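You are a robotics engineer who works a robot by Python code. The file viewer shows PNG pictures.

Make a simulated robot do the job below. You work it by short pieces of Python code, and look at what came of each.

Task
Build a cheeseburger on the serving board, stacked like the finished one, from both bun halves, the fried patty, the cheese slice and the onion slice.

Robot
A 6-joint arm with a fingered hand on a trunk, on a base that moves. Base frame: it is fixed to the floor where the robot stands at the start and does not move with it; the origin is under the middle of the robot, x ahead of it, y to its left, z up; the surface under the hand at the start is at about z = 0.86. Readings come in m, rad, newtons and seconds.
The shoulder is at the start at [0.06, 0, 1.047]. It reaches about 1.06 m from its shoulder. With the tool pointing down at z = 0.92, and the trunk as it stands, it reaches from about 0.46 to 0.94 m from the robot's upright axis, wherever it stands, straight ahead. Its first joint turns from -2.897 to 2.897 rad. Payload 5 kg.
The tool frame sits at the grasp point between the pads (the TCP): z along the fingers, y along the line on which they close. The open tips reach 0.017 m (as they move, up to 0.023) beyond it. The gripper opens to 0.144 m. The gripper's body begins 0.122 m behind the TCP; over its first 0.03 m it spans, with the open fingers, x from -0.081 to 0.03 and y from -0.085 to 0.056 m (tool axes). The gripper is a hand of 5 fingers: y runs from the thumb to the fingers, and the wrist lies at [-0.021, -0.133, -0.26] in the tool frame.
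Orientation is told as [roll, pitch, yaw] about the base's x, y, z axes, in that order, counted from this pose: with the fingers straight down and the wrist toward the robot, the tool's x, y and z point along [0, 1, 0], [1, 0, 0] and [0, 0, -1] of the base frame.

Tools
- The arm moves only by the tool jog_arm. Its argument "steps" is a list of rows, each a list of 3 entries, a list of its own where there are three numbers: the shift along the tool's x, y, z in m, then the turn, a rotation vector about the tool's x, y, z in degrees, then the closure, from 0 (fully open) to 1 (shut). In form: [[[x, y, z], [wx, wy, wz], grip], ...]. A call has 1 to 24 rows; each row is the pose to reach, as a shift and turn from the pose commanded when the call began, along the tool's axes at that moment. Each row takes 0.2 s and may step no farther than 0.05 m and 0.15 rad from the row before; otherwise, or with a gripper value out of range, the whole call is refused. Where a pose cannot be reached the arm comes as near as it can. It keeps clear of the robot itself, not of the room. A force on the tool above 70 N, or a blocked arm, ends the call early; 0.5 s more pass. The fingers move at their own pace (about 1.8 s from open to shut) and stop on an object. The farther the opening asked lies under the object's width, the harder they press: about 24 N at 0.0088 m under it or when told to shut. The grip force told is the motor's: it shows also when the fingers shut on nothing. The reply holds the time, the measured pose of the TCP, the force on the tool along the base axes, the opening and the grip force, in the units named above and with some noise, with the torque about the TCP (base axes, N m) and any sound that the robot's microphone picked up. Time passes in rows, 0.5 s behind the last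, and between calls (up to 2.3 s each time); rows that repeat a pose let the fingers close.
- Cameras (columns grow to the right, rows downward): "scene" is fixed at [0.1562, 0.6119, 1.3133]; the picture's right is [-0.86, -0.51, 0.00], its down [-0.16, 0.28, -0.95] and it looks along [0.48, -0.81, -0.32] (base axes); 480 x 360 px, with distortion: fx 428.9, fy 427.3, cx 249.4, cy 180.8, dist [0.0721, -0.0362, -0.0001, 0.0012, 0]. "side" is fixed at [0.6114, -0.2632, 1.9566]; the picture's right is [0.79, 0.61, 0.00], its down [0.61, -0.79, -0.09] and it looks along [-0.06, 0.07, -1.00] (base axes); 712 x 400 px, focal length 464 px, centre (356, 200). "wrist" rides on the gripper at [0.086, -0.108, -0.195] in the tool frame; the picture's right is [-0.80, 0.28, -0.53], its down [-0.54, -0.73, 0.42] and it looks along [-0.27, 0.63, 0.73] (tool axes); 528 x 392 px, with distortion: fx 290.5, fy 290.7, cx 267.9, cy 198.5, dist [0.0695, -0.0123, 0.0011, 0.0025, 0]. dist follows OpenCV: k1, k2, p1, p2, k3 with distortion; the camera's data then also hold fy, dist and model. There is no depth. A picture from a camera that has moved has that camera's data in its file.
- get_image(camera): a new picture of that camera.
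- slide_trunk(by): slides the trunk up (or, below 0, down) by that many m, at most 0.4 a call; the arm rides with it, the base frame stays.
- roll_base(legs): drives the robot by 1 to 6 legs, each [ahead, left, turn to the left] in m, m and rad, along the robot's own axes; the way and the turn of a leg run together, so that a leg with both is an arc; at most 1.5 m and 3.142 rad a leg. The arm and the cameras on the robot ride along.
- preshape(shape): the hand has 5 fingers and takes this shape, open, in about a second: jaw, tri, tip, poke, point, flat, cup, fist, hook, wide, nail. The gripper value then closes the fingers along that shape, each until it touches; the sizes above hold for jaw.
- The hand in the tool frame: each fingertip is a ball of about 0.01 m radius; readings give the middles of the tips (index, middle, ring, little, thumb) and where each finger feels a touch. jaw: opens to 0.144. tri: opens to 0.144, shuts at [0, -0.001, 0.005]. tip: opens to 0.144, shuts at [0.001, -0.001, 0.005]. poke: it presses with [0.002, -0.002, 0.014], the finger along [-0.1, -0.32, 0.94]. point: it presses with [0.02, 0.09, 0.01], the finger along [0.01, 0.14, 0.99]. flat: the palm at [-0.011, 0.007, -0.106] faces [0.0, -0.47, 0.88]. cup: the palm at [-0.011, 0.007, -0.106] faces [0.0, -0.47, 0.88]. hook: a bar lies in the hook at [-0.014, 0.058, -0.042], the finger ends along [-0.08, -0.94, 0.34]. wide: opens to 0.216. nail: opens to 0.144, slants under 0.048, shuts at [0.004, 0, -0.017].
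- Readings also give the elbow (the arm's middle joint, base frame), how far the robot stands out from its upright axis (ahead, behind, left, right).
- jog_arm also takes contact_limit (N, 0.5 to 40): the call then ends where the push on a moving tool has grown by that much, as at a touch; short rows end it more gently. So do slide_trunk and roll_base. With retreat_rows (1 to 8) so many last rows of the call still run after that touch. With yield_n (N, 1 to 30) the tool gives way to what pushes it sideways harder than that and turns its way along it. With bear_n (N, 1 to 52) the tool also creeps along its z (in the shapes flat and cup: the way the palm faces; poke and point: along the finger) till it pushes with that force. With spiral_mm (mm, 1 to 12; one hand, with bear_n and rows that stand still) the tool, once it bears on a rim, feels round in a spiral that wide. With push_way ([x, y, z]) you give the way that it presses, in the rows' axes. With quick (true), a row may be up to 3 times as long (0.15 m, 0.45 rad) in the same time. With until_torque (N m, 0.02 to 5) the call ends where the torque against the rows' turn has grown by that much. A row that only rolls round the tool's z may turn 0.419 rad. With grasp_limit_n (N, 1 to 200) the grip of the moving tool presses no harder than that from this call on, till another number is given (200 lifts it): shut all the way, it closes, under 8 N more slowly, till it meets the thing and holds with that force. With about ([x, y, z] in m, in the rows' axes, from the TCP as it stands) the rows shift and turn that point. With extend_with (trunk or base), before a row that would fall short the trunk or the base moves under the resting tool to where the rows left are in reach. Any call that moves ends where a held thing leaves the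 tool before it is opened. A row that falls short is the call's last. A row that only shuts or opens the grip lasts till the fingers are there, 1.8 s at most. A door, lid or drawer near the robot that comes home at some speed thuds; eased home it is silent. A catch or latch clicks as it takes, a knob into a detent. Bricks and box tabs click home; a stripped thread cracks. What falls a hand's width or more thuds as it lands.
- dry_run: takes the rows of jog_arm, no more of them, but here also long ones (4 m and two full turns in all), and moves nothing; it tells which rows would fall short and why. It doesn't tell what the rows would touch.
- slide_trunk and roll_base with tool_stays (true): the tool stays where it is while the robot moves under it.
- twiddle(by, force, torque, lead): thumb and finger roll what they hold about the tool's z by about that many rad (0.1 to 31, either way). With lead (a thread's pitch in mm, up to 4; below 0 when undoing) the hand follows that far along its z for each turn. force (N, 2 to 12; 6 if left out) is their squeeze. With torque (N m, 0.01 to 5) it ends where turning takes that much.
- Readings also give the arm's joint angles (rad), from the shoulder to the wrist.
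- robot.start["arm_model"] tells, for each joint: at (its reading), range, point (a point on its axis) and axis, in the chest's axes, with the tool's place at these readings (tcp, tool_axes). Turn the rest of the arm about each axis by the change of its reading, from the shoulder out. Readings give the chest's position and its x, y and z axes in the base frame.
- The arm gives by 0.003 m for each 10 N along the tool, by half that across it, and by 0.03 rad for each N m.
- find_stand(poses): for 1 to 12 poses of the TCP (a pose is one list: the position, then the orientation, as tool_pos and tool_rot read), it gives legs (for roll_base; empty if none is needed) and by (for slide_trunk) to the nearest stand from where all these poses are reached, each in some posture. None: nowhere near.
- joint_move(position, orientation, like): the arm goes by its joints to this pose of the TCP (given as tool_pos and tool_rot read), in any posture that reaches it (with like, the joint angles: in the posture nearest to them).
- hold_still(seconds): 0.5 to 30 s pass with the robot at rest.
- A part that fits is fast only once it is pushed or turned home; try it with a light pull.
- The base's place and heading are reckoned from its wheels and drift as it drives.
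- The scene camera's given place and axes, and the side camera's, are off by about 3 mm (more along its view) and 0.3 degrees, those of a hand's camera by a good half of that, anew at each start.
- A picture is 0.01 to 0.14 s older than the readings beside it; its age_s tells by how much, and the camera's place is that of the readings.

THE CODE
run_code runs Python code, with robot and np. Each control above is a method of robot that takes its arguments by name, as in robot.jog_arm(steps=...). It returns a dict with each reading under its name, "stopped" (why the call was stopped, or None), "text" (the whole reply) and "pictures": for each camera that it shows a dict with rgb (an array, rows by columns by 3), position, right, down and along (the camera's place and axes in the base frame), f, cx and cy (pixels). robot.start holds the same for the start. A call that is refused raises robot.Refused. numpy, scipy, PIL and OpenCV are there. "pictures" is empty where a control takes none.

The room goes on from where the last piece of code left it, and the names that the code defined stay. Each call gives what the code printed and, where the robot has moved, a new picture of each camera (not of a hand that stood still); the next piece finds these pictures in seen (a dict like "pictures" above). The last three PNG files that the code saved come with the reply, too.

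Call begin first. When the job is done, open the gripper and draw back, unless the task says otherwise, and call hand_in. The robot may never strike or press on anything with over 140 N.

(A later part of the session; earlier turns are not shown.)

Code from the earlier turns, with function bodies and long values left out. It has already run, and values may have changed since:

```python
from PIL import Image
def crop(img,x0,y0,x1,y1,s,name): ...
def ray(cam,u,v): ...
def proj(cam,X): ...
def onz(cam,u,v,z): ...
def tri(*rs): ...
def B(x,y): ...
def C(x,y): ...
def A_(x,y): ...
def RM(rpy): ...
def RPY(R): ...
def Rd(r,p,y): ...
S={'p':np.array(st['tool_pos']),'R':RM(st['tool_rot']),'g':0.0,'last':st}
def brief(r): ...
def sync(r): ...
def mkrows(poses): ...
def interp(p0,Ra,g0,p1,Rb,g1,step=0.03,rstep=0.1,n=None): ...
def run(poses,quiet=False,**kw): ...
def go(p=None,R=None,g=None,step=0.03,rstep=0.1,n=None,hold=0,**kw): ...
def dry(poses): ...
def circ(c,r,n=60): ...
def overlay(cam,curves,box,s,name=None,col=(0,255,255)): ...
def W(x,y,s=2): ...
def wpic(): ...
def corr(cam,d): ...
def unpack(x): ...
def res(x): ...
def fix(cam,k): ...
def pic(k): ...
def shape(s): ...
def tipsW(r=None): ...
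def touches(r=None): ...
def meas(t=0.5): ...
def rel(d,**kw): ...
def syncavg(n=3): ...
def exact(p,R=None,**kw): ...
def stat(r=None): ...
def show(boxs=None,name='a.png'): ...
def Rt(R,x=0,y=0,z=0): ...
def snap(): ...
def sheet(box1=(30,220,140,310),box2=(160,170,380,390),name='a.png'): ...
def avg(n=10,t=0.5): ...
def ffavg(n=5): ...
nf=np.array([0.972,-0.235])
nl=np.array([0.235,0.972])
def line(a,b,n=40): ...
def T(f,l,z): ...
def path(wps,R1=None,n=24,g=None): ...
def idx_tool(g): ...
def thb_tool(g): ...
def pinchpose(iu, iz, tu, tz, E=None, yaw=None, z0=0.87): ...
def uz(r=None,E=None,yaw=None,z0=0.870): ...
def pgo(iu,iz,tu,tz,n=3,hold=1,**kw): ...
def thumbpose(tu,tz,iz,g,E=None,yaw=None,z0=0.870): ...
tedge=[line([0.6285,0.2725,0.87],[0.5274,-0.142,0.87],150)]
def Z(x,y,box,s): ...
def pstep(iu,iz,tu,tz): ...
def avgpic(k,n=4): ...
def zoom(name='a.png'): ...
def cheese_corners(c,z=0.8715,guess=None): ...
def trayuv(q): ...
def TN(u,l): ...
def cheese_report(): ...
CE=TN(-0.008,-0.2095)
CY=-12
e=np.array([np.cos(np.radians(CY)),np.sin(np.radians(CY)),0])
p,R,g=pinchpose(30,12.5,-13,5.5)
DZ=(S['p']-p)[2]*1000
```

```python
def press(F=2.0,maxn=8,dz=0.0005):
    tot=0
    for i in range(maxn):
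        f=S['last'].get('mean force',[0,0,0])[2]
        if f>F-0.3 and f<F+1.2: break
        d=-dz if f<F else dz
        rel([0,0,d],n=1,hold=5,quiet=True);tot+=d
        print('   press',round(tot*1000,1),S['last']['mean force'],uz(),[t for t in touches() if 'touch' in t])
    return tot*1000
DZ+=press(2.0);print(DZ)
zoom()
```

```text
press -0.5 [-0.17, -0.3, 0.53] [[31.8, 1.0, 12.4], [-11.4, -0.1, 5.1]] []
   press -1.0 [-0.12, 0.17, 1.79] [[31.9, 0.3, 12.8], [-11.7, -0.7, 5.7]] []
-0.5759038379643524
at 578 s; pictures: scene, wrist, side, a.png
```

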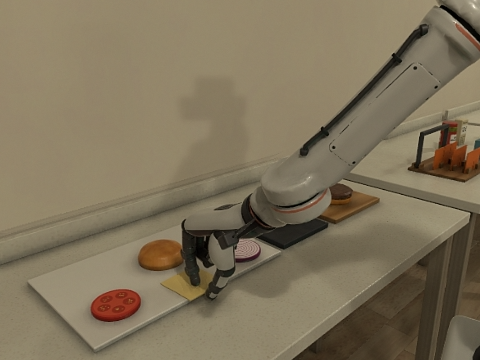

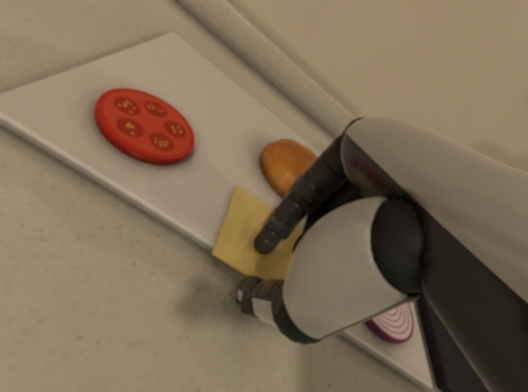

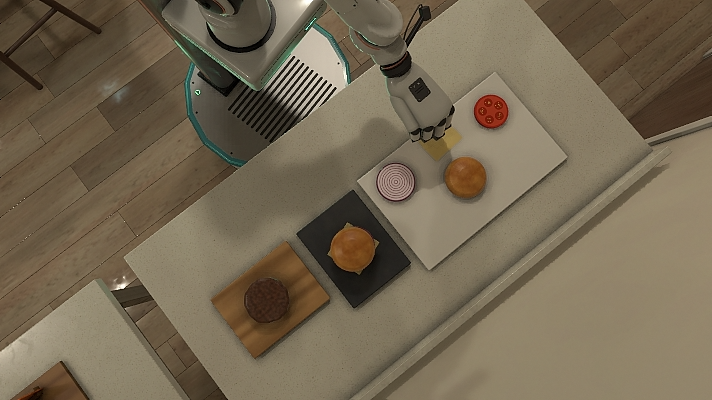

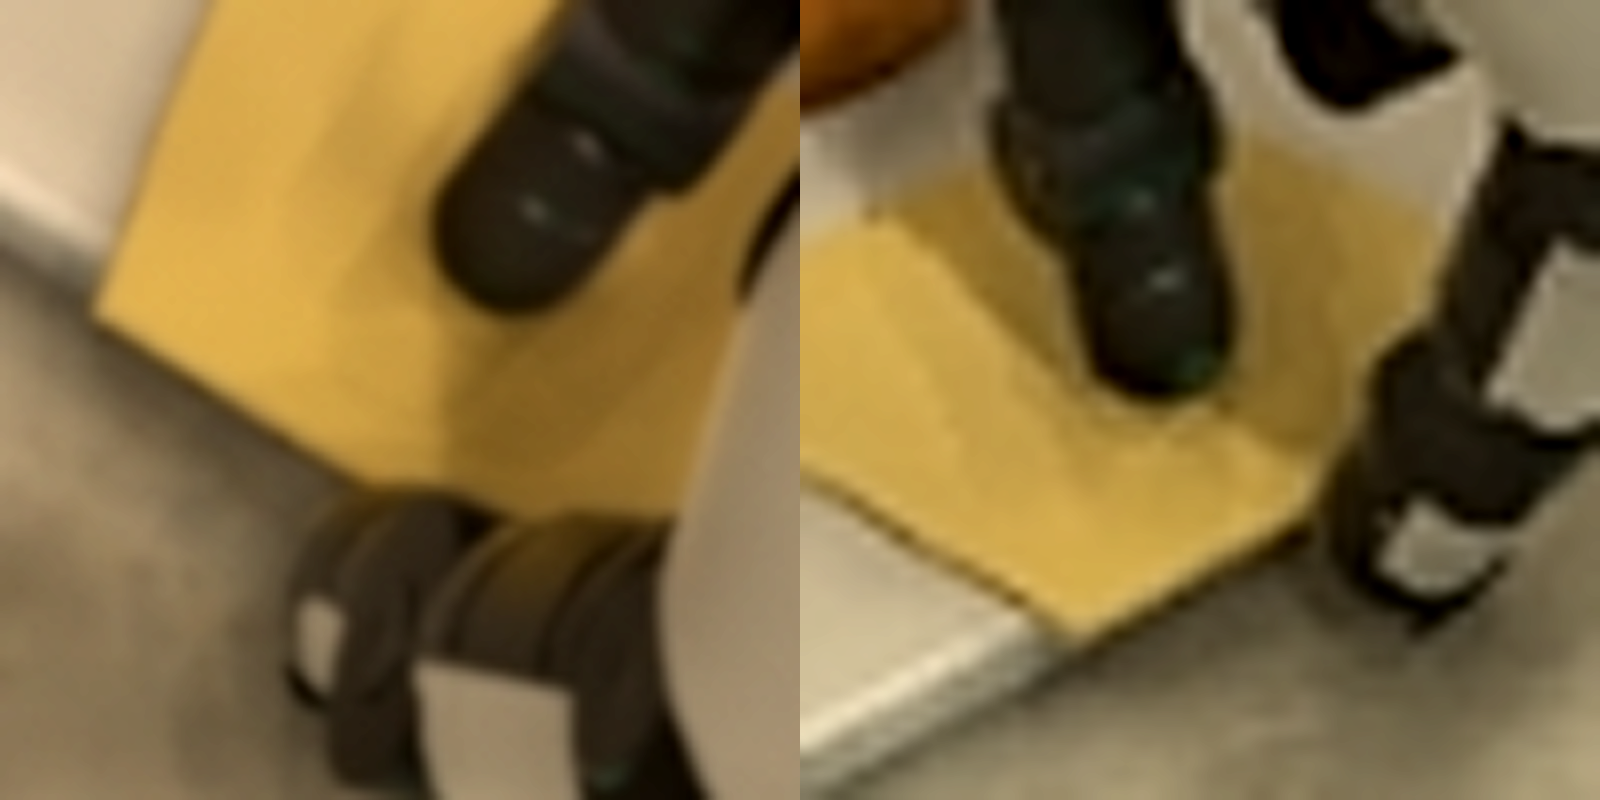

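```python
CE=CE+np.array([-e[1],e[0]])*0.001
IZ=11.7
def cstep(iu,tu,tz,hold=5):
    p,R,g=pinchpose(iu,IZ,tu,tz)
    r=go(p,R,g,n=1,hold=hold,quiet=True);print(round(g,3),uz(),r['gripper_width'],r['finger_force'],touches());return r
def rstep(iu,tz,n=2,hold=5):
    g=S['g'];sep=(1-g)*144+21.8;tu=iu-np.sqrt(sep**2-(IZ-tz)**2)
    p,R,_=pinchpose(iu,IZ,tu,tz)
    r=go(p,R,g,n=n,hold=hold,quiet=True);print('rot',uz(),r['gripper_width'],r['finger_force'],touches());return r
rstep(30,3.2);zoom('a.png')
cstep(29.5,-9.3,3.2);zoom('b.png')
```

```text
rot [[30.5, 0.1, 13.9], [-11.0, 0.0, 4.3]] 0.0237 0.2 ['mean force: [-1.34, 0.09, 4.66]', 'touch: [-, -, -, -, [0.0059, -0.0256, 0.0173]]']
0.876 [[30.0, 0.5, 13.3], [-9.1, -0.5, 5.3]] 0.0152 0.2 ['mean force: [-1.45, 0.32, 3.7]', 'touch: [-, -, -, -, [0.0046, -0.0239, 0.018]]']
at 581 s; pictures: scene, wrist, side, a.png, b.png
```

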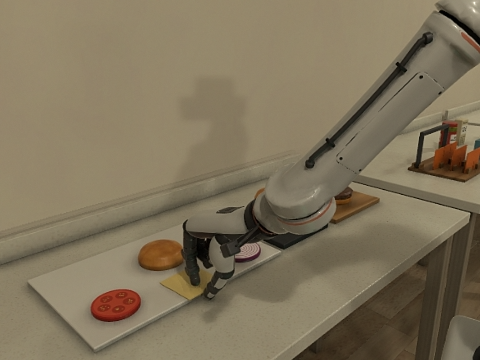

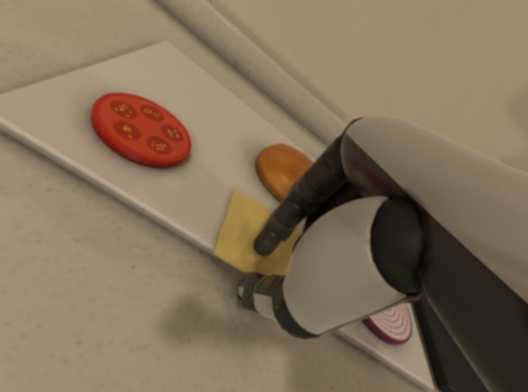

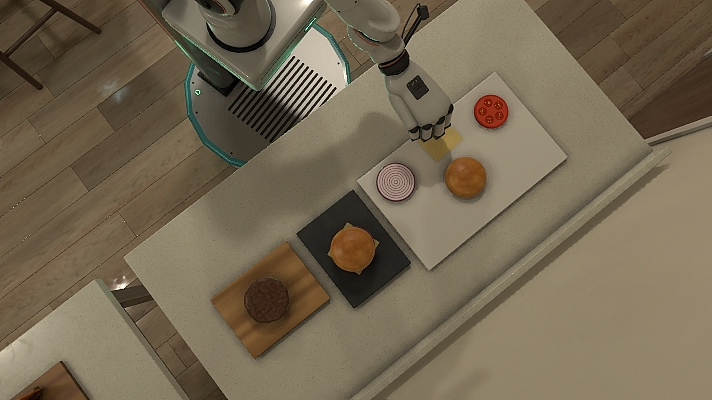

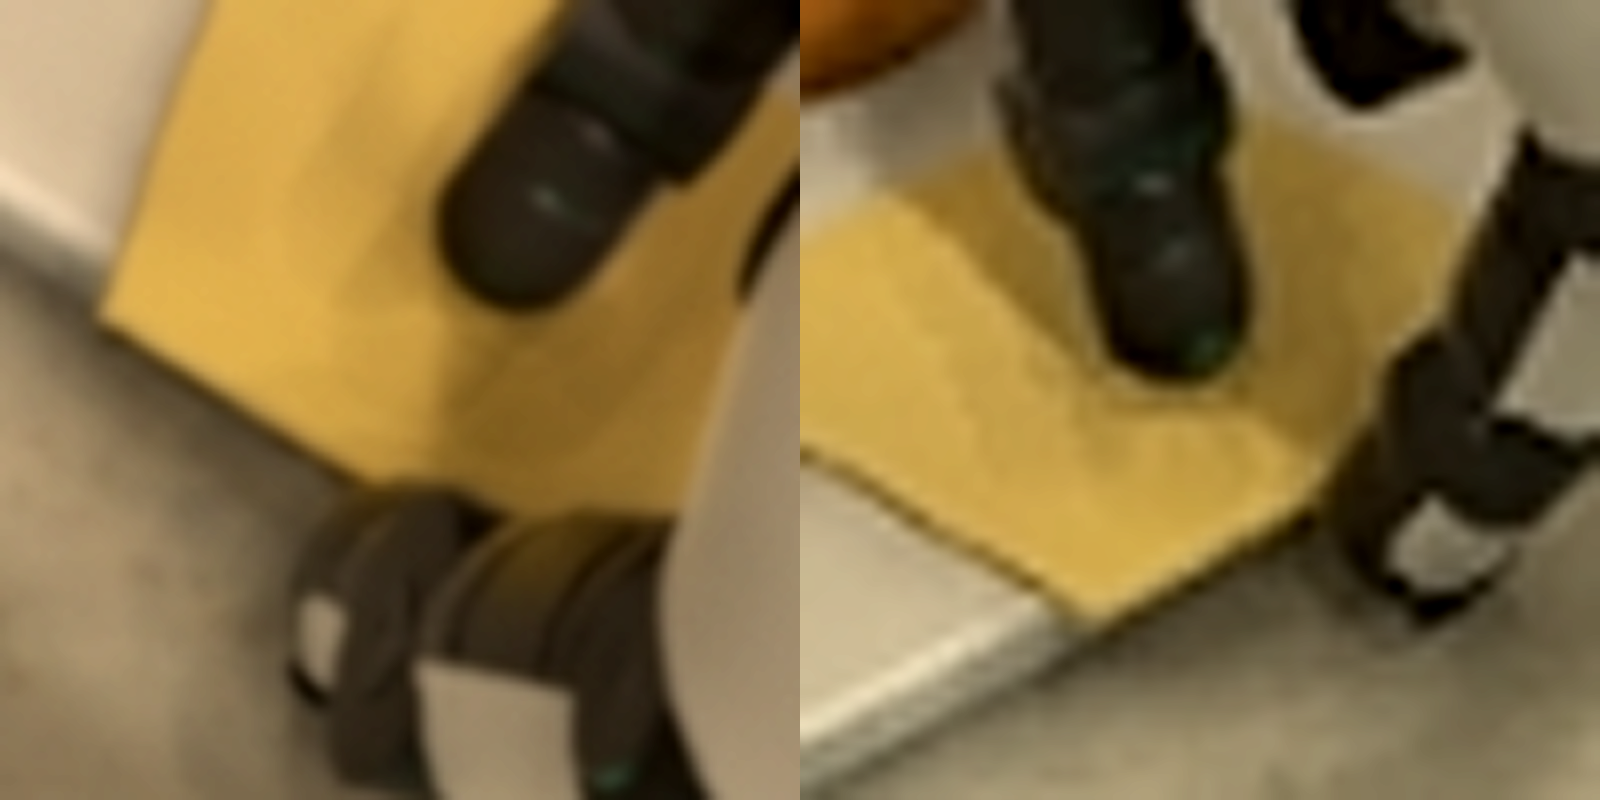

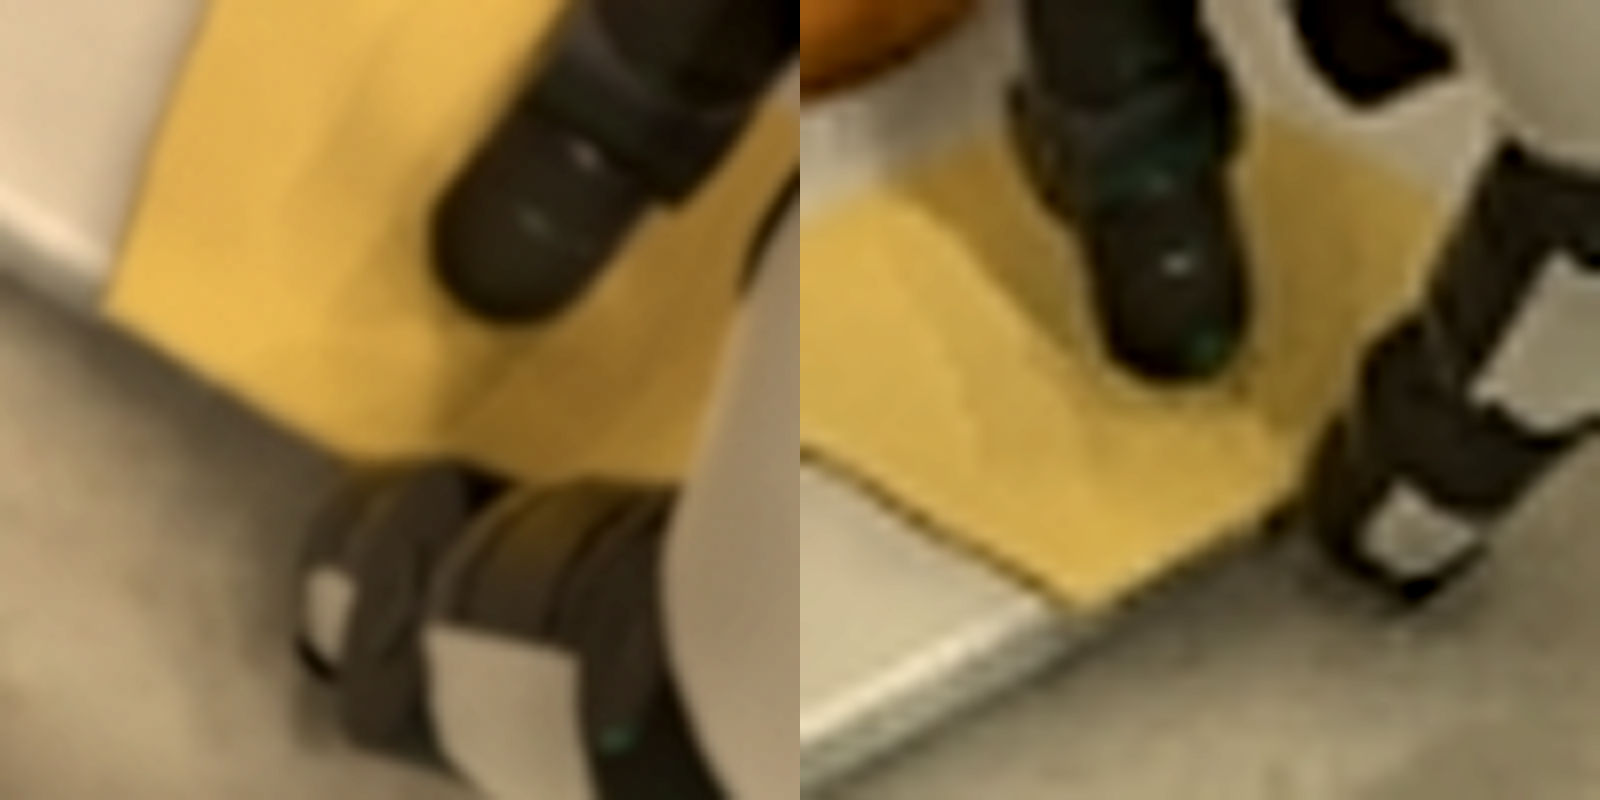

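```python
rstep(29.5,4.7)
cstep(28.0,-7.4,4.9);zoom('a.png')
rstep(28.0,7.5);zoom('b.png')
```

```text
rot [[30.3, 0.8, 12.6], [-9.3, -0.5, 5.6]] 0.019 0.1 ['mean force: [0.8, -0.26, 2.12]']
0.901 [[27.5, 0.3, 12.6], [-7.2, -0.8, 6.0]] 0.0195 2.1 ['mean force: [0.05, -0.15, 0.66]']
rot [[28.5, 0.8, 11.5], [-6.7, -0.2, 7.5]] 0.02 2.8 ['mean force: [0.41, -0.41, 1.58]']
at 586 s; pictures: scene, wrist, side, a.png, b.png
```

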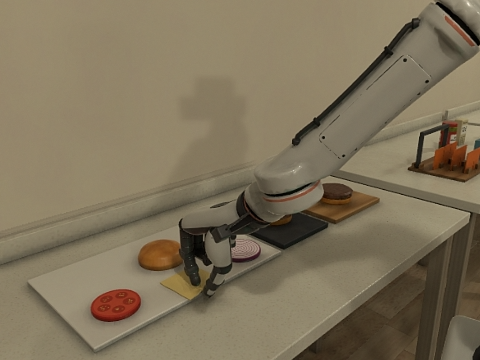

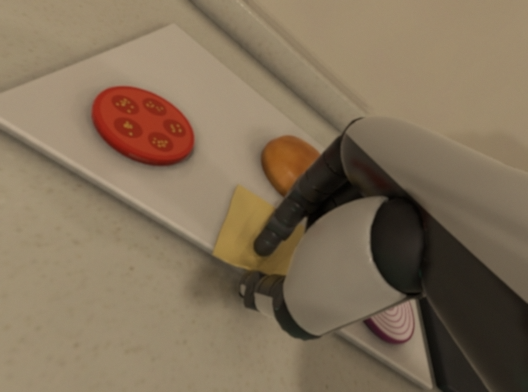

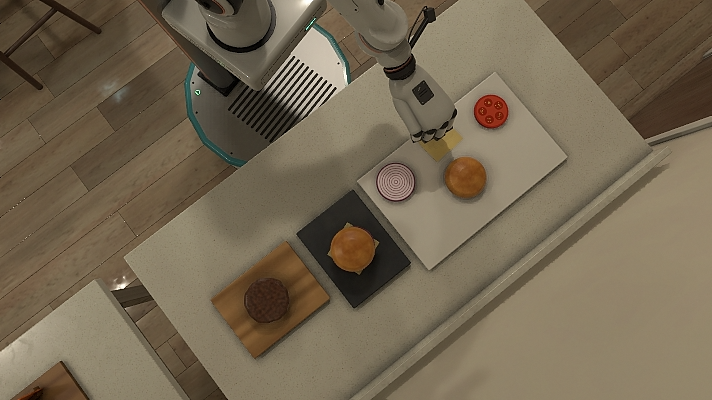

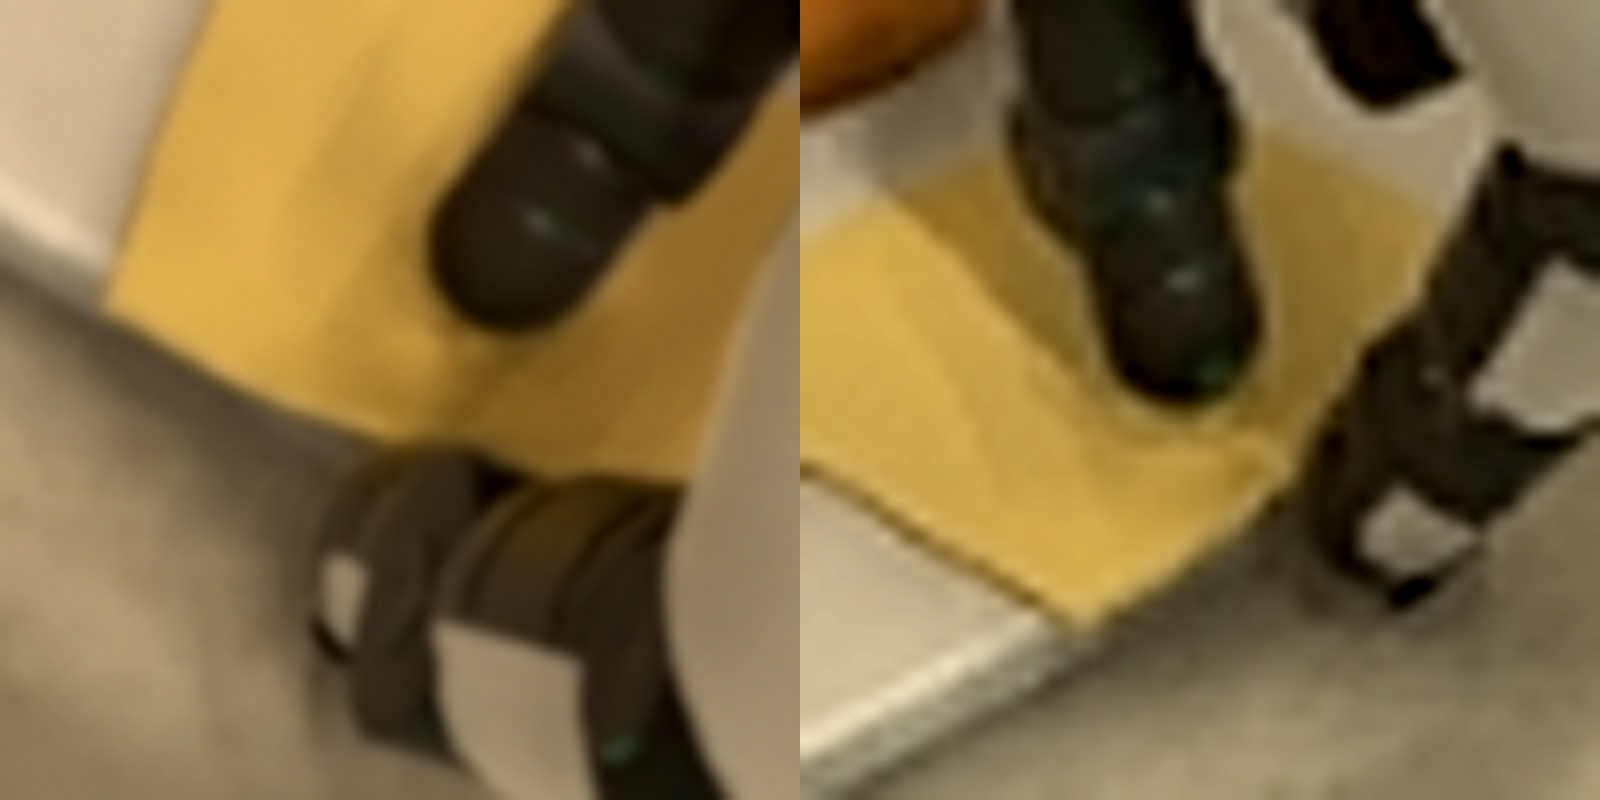

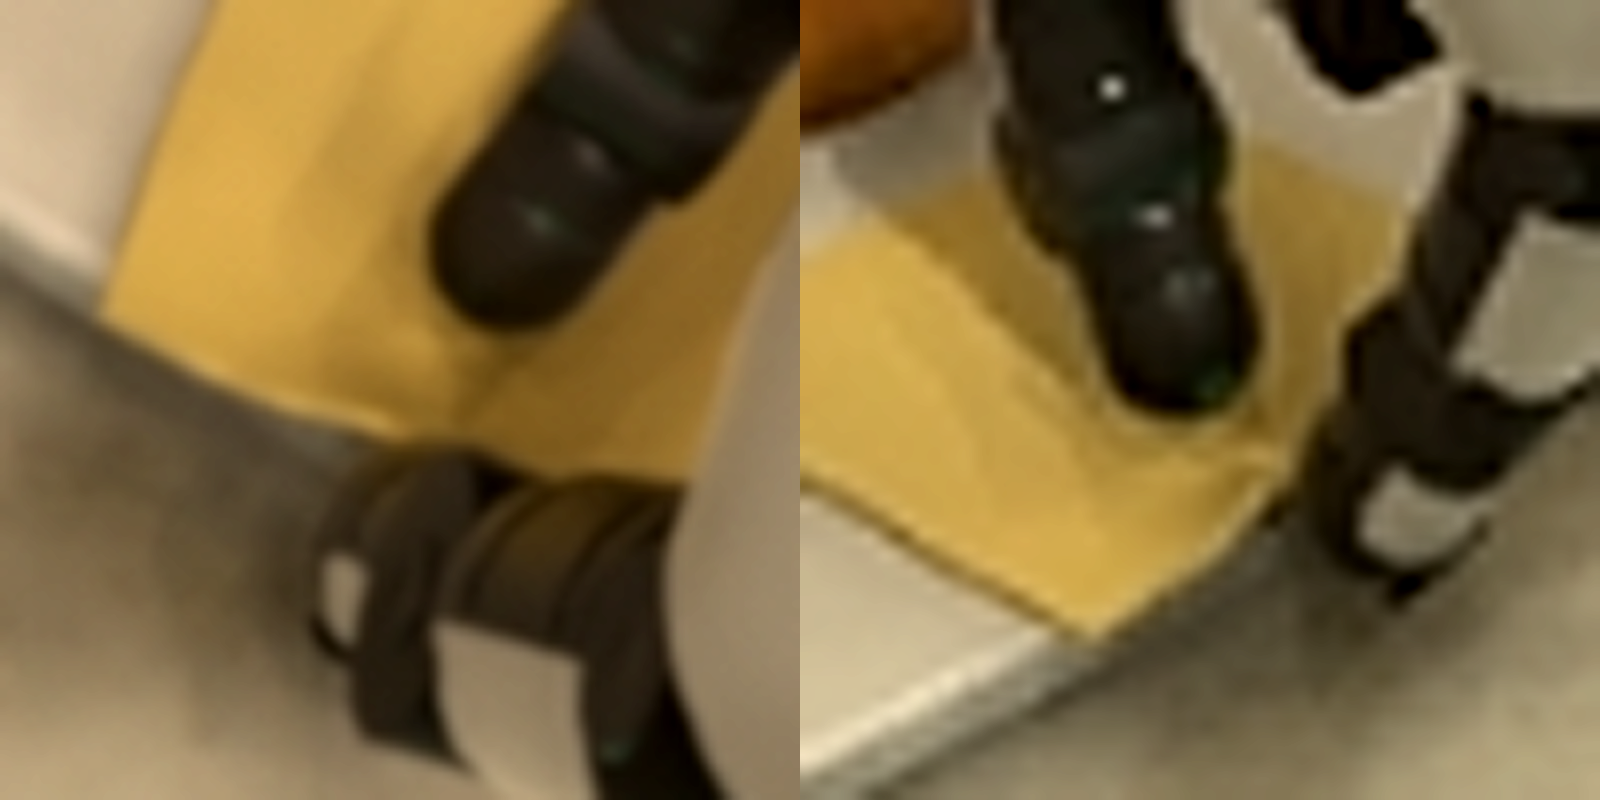

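```python
cstep(27.5,-5.0,10.0);zoom('a.png')
cstep(27.0,-2.2,12.0);zoom('b.png')
```

```text
0.925 [[28.3, 1.4, 13.1], [-7.0, 0.5, 11.1]] 0.02 1.9 ['mean force: [0.0, -1.19, 1.94]']
0.949 [[29.6, 0.5, 11.9], [-4.9, -0.9, 10.7]] 0.02 2.1 ['mean force: [-0.18, 0.42, 2.11]']
at 588 s; pictures: scene, wrist, side, a.png, b.png
```

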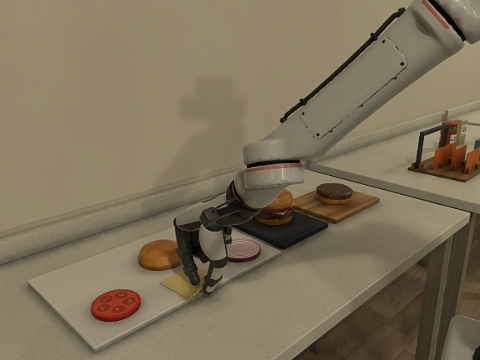

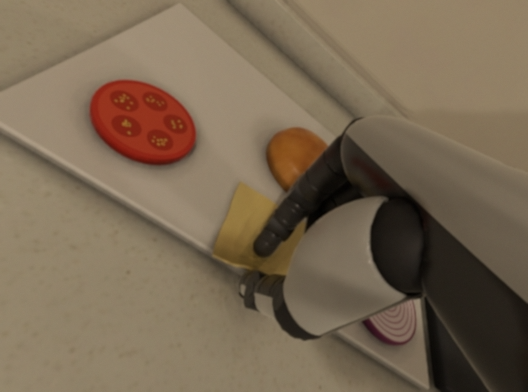

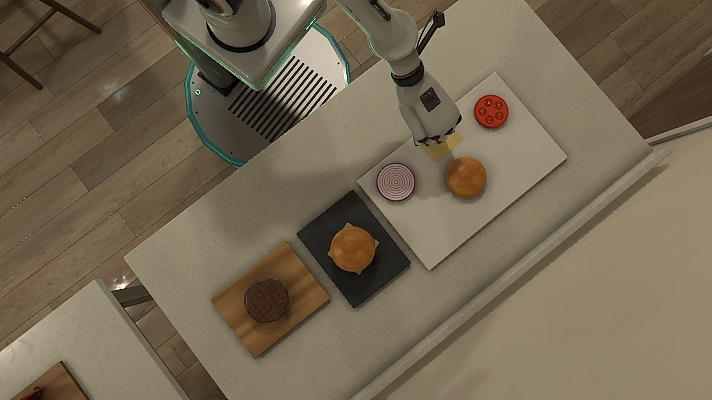

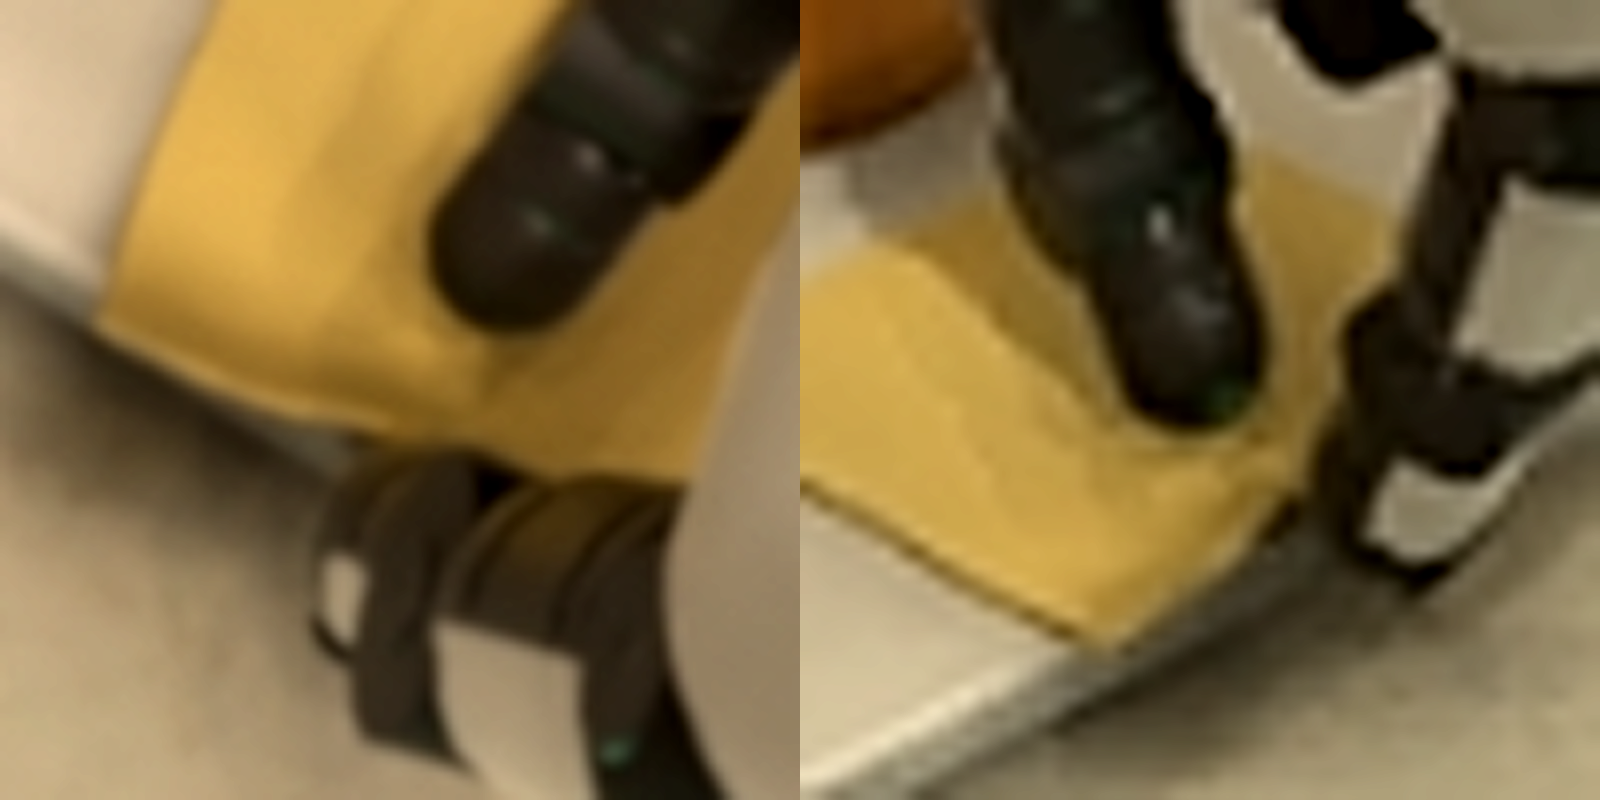

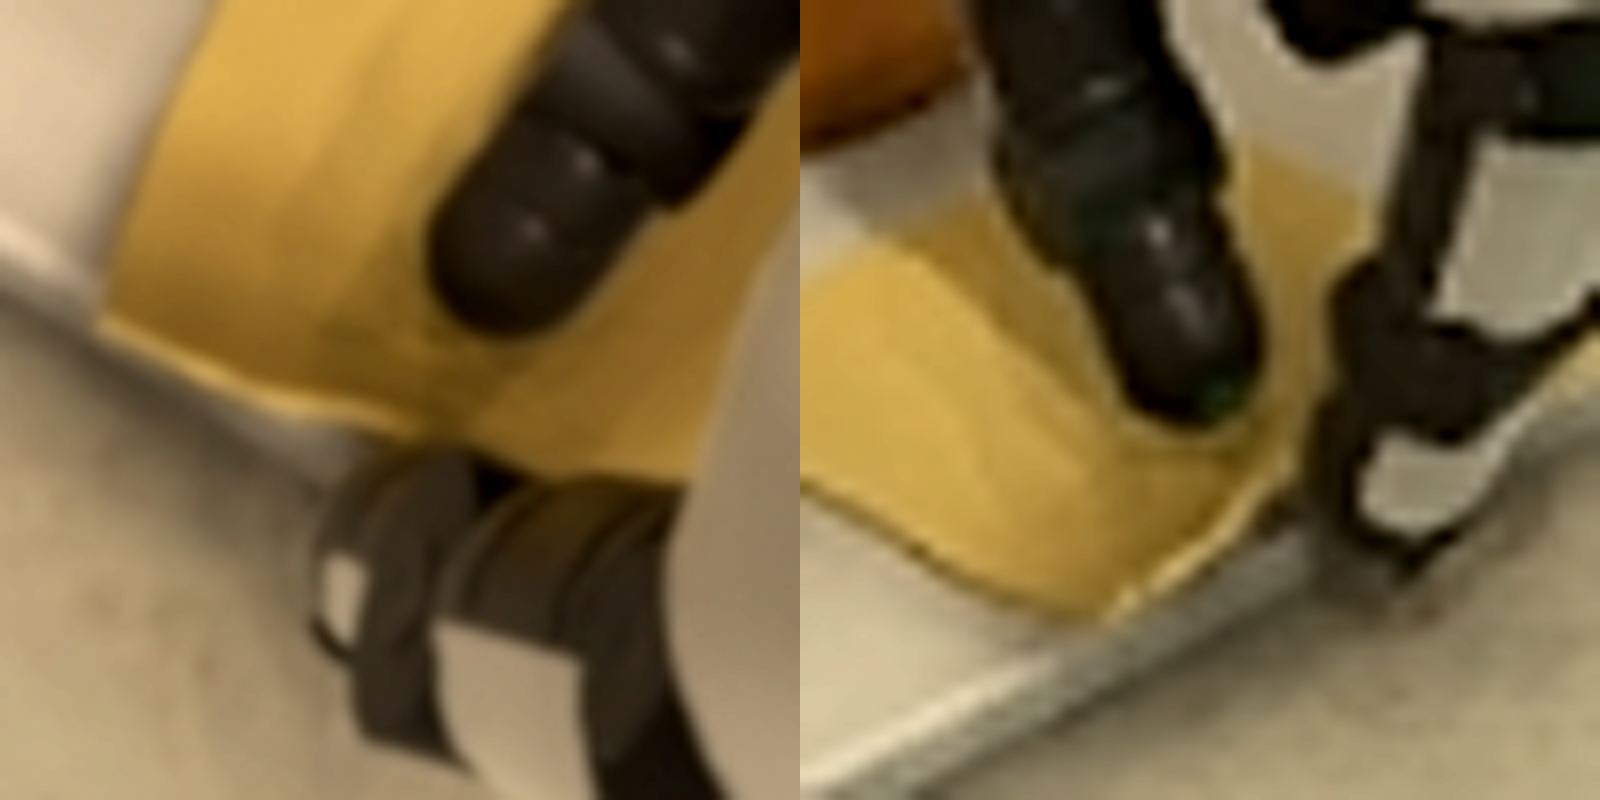

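```python
def rot_about_index(deg,n=2,hold=5,dz=0,g=None,du=0):
    it=np.array(S['last']['fingertips'][0]);it[0]=0;it[2]=0.0058
    I=S['p']+S['R']@it+[0,0,dz]+e*du
    ps=[]
    for k in range(1,n+1):
        R=Rt(S['R'],x=deg*k/n);ps.append((I-R@it,R,S['g'] if g is None else g))
    r=run(ps+[ps[-1]]*hold,quiet=True);print('rot',np.round(np.degrees(r['tool_rot']),1),uz(),r['gripper_width'],r['finger_force'],touches())
rot_about_index(7,dz=0.0002);zoom('a.png')
rot_about_index(7);zoom('b.png')
```

```text
rot [ -0.5   4.  -12.3] [[32.0, 1.4, 11.8], [-3.8, 0.1, 16.7]] 0.02 1.9 ['mean force: [0.64, -0.4, 1.85]']
rot [  0.   10.8 -12.1] [[32.2, 0.5, 12.4], [-2.8, -0.9, 21.5]] 0.02 1.9 ['mean force: [1.12, -0.3, 1.61]']
at 591 s; pictures: scene, wrist, side, a.png, b.png
```

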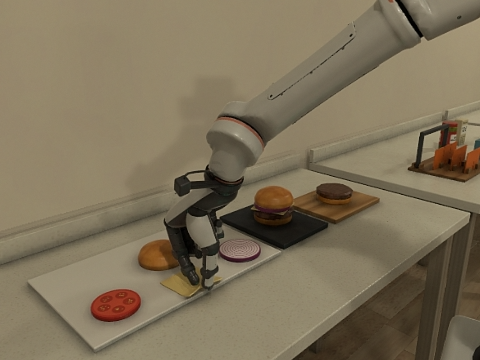

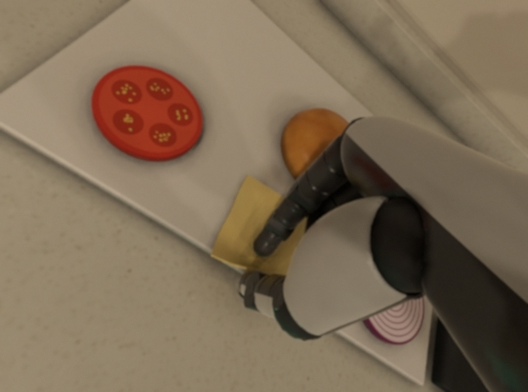

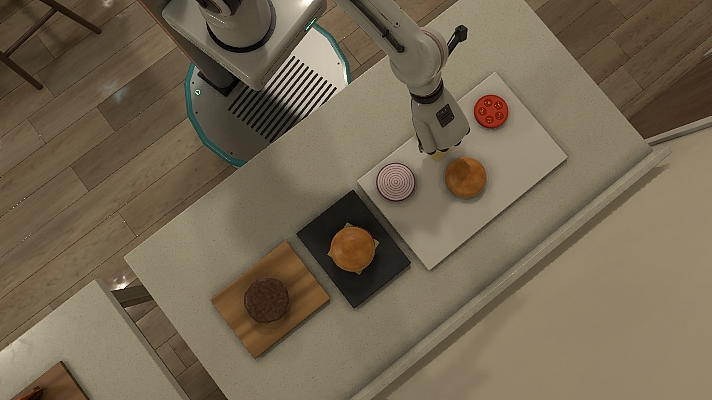

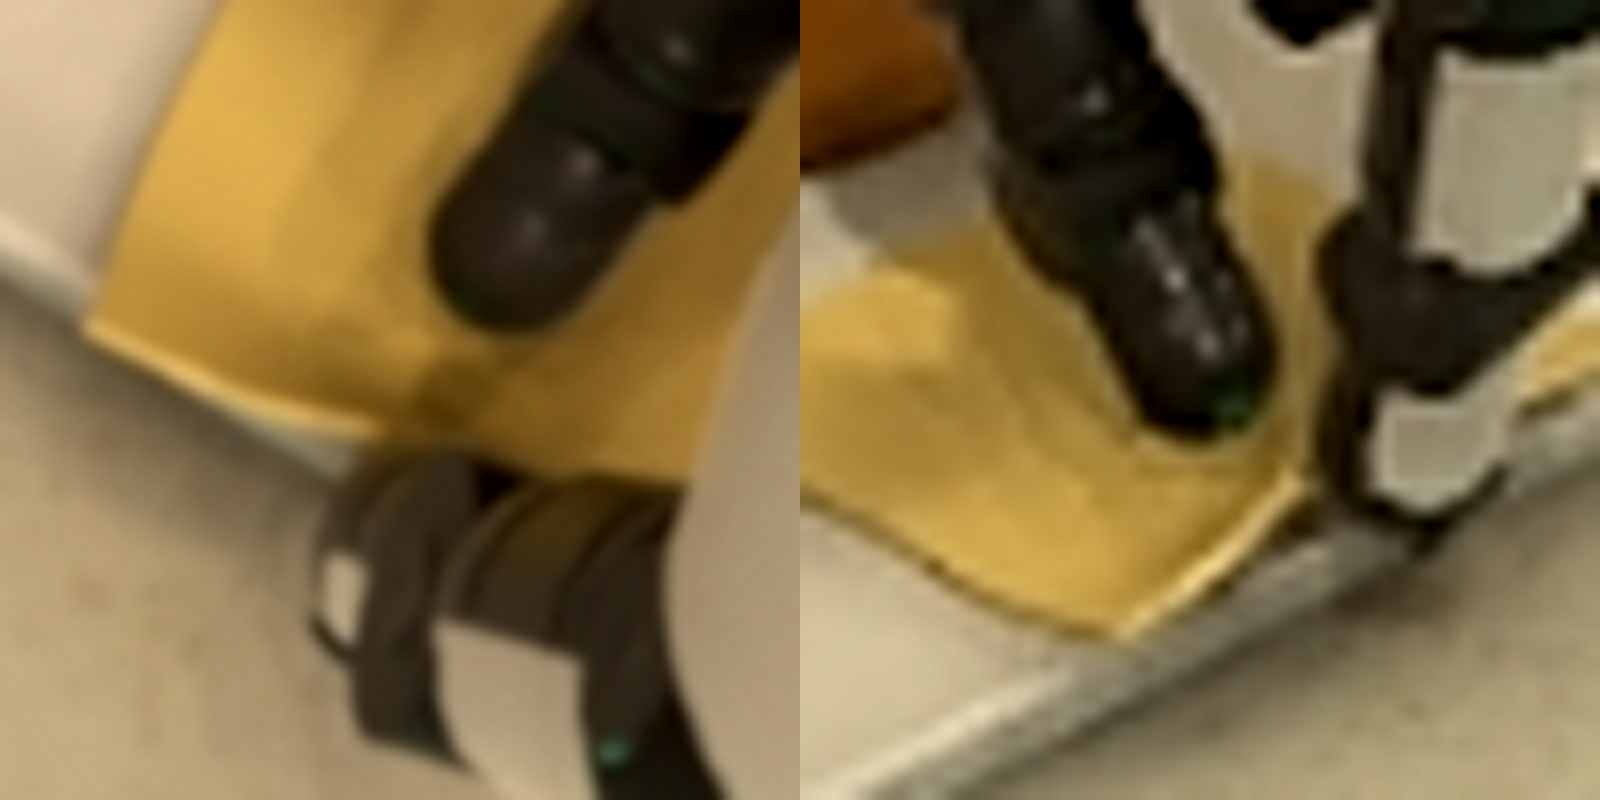

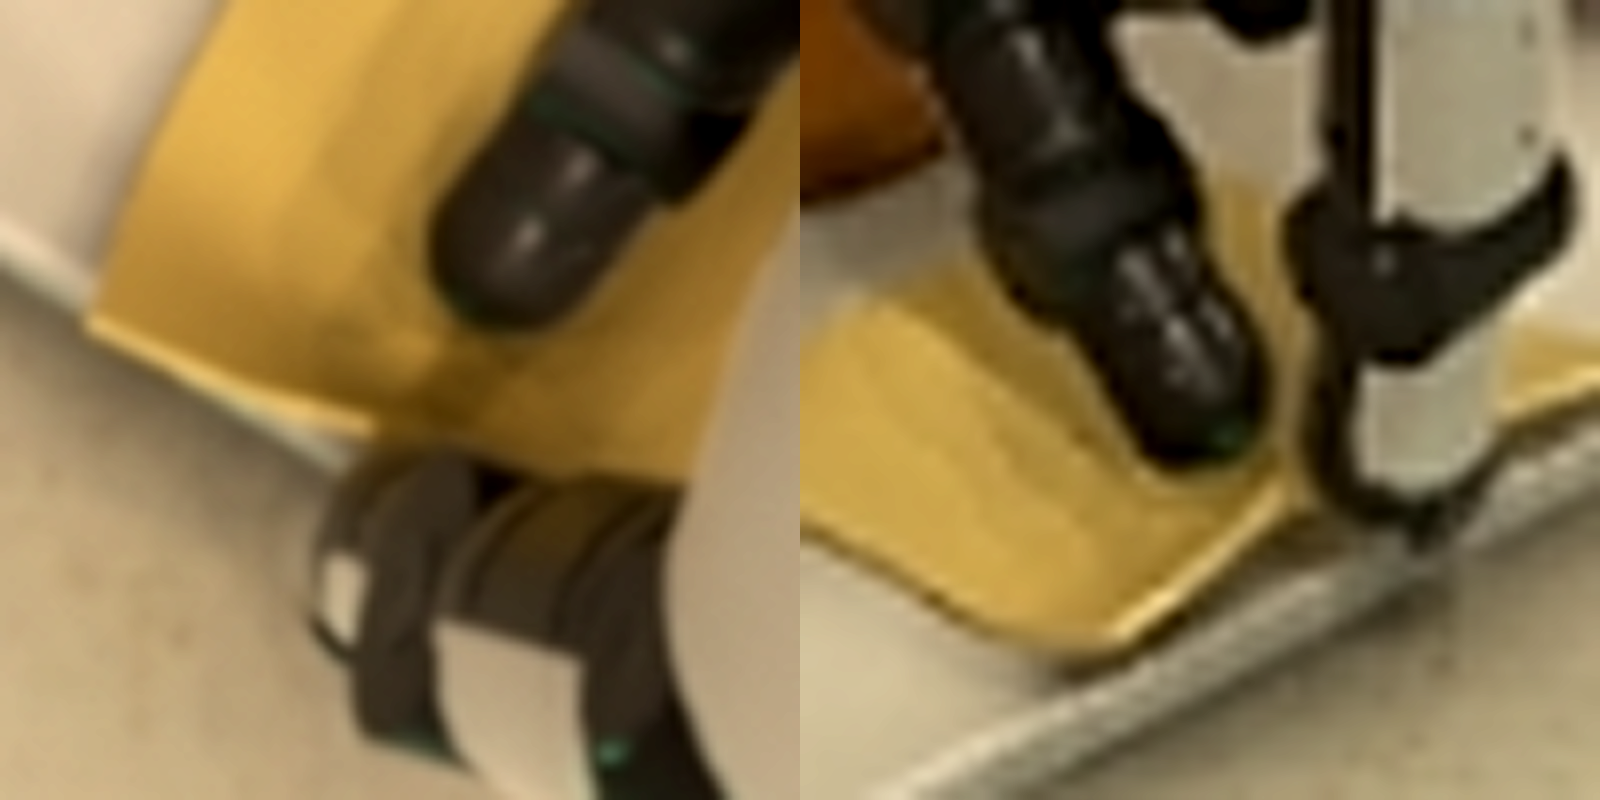

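```python
c=avgpic('wrist',6);c2=avgpic('scene',6)
r=S['last'];Rm=RM(r['tool_rot']);pm=np.array(r['tool_pos'])
print(np.array(r['fingertips'])[[0,4]]*1000)
for uv in [(92,322),(200,382),(280,415),(370,430),(430,455)]:
    o,d=ray(c,*Z(*uv,(200,215),8));ot=Rm.T@(o-pm);dt=Rm.T@d
    print(uv,[np.round(1000*(ot+dt*(x-ot[0])/dt[0]),1).tolist() for x in (0.0,0.005,0.01,0.02,0.04)])
u,v=proj(c2,S['p'])[0].astype(int)
a=overlay(c,[tipsW()[[0,4]]],(215,235,295,305),12);b=overlay(c2,[tipsW()[[0,4]]],(u-45,v-20,u+35,v+30),12)
Image.fromarray(np.clip((a.astype(float)-10)*2.0,0,255).astype(np.uint8)).save('a.png')
Image.fromarray(np.clip((b.astype(float)-10)*1.6,0,255).astype(np.uint8)).save('b.png')
```

```text
[[  1.3  17.7   5.7]
 [ -0.2 -18.4   3.3]]
(92, 322) [[0.0, 61.1, 163.0], [5.0, 51.3, 142.2], [10.0, 41.5, 121.5], [20.0, 22.0, 80.0], [40.0, -17.1, -3.0]]
(200, 382) [[0.0, 27.9, 92.1], [5.0, 20.1, 75.5], [10.0, 12.2, 58.9], [20.0, -3.4, 25.6], [40.0, -34.8, -40.8]]
(280, 415) [[0.0, 12.4, 56.1], [5.0, 5.5, 41.6], [10.0, -1.5, 27.1], [20.0, -15.3, -1.9], [40.0, -43.1, -60.0]]
(370, 430) [[0.0, 2.0, 26.6], [5.0, -4.3, 13.8], [10.0, -10.7, 1.0], [20.0, -23.3, -24.6], [40.0, -48.6, -75.8]]
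(430, 455) [[0.0, -5.9, 8.8], [5.0, -11.8, -3.0], [10.0, -17.6, -14.8], [20.0, -29.4, -38.3], [40.0, -52.8, -85.3]]
at 591 s; pictures: a.png, b.png
```

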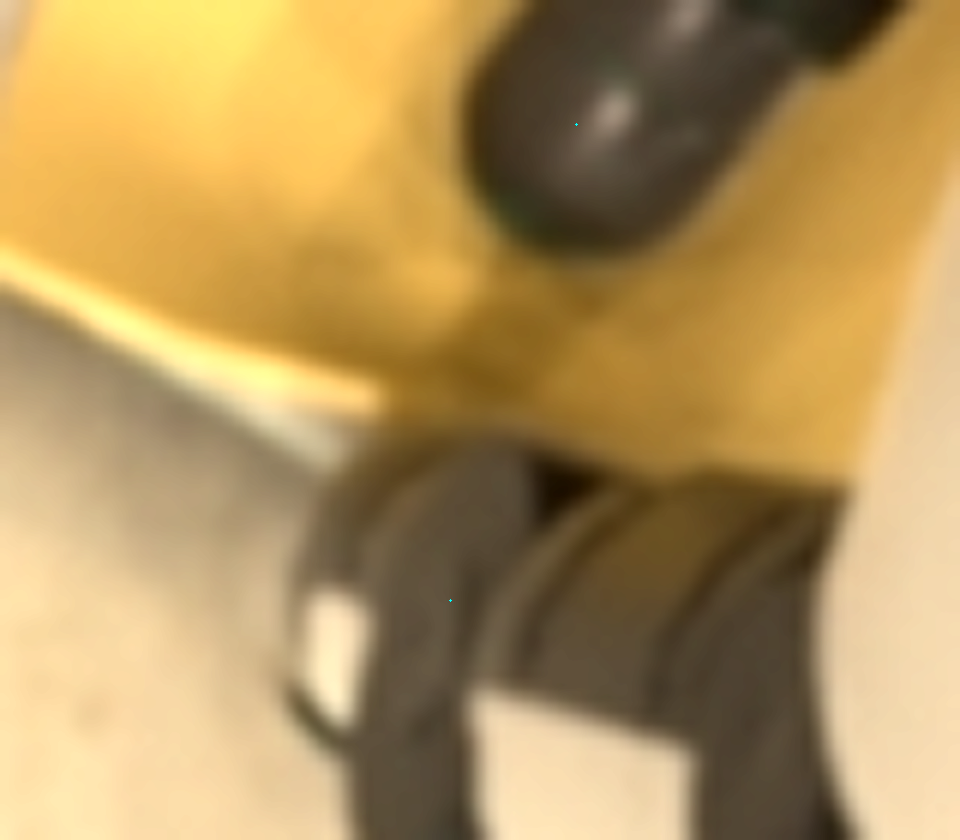

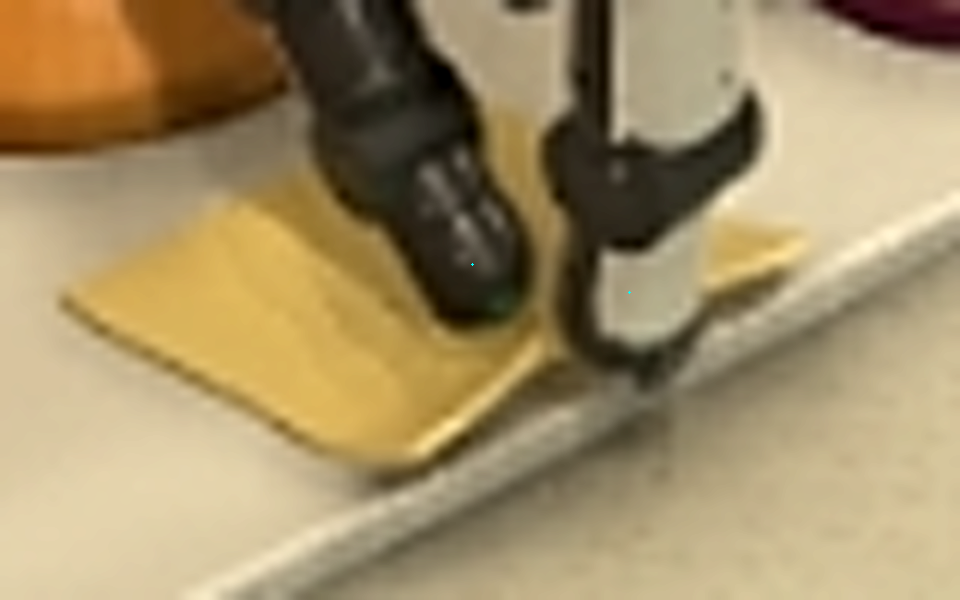

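```python
LOG=[]
for dz in (0.002,0.004,0.008):
    r=rel([0,0,dz],n=3,hold=3,quiet=True);print(uz(),r['gripper_width'],r['finger_force'],touches(),r['stopped']);snap()
    if r['stopped']: break
sheet((140,225,250,315),(180,170,340,330))
```

```text
!! stopped/err stopped in row 6: the held thing left the tool; the commanded pose is now the measured one 0.0025
[[31.4, 0.8, 13.0], [0.7, 0.2, 20.5]] 0.0099 2.1 ['mean force: [0.21, 0.99, -0.18]'] stopped in row 6: the held thing left the tool; the commanded pose is now the measured one
at 593 s; pictures: scene, wrist, side, a.png
```

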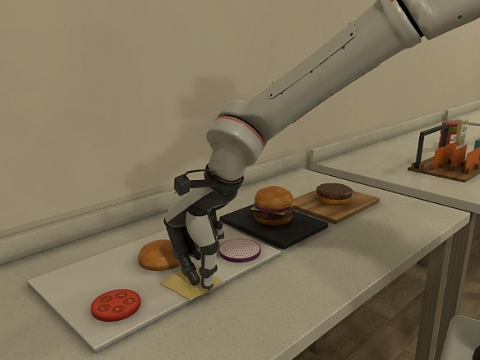

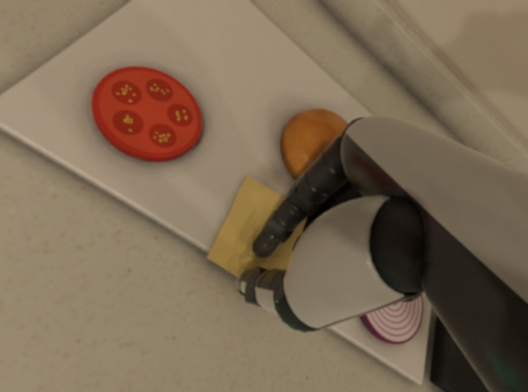

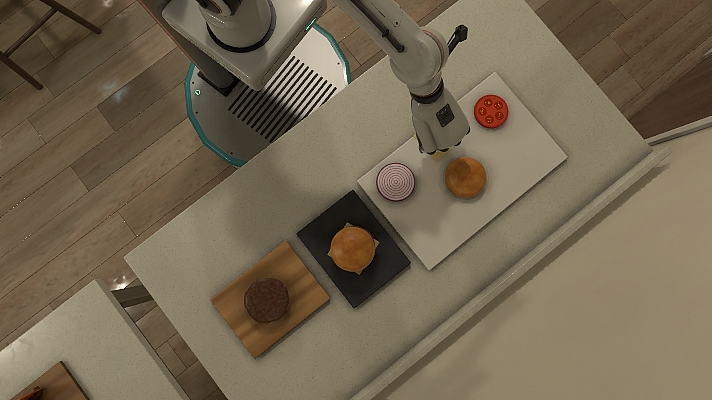

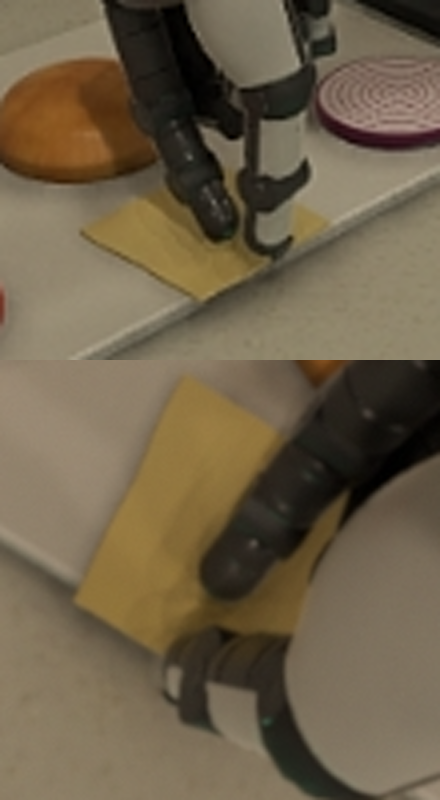

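```python
rel([0,0,0.04],quiet=True);go(g=0.62,n=1,hold=1,quiet=True);cheese_report()
```

```text
((614.1468505859375, 55.90486145019531), (85.06022644042969, 86.94886779785156), 79.89364624023438)
lat -0.25652304660788144 -0.1695166802780819
-0.243 -0.0025 0.0815
-0.228 -0.0043 0.08
-0.213 -0.0063 0.0797
-0.198 -0.0074 0.0794
-0.183 -0.0069 0.0782
at 597 s; pictures: scene, wrist, side, b.png
```

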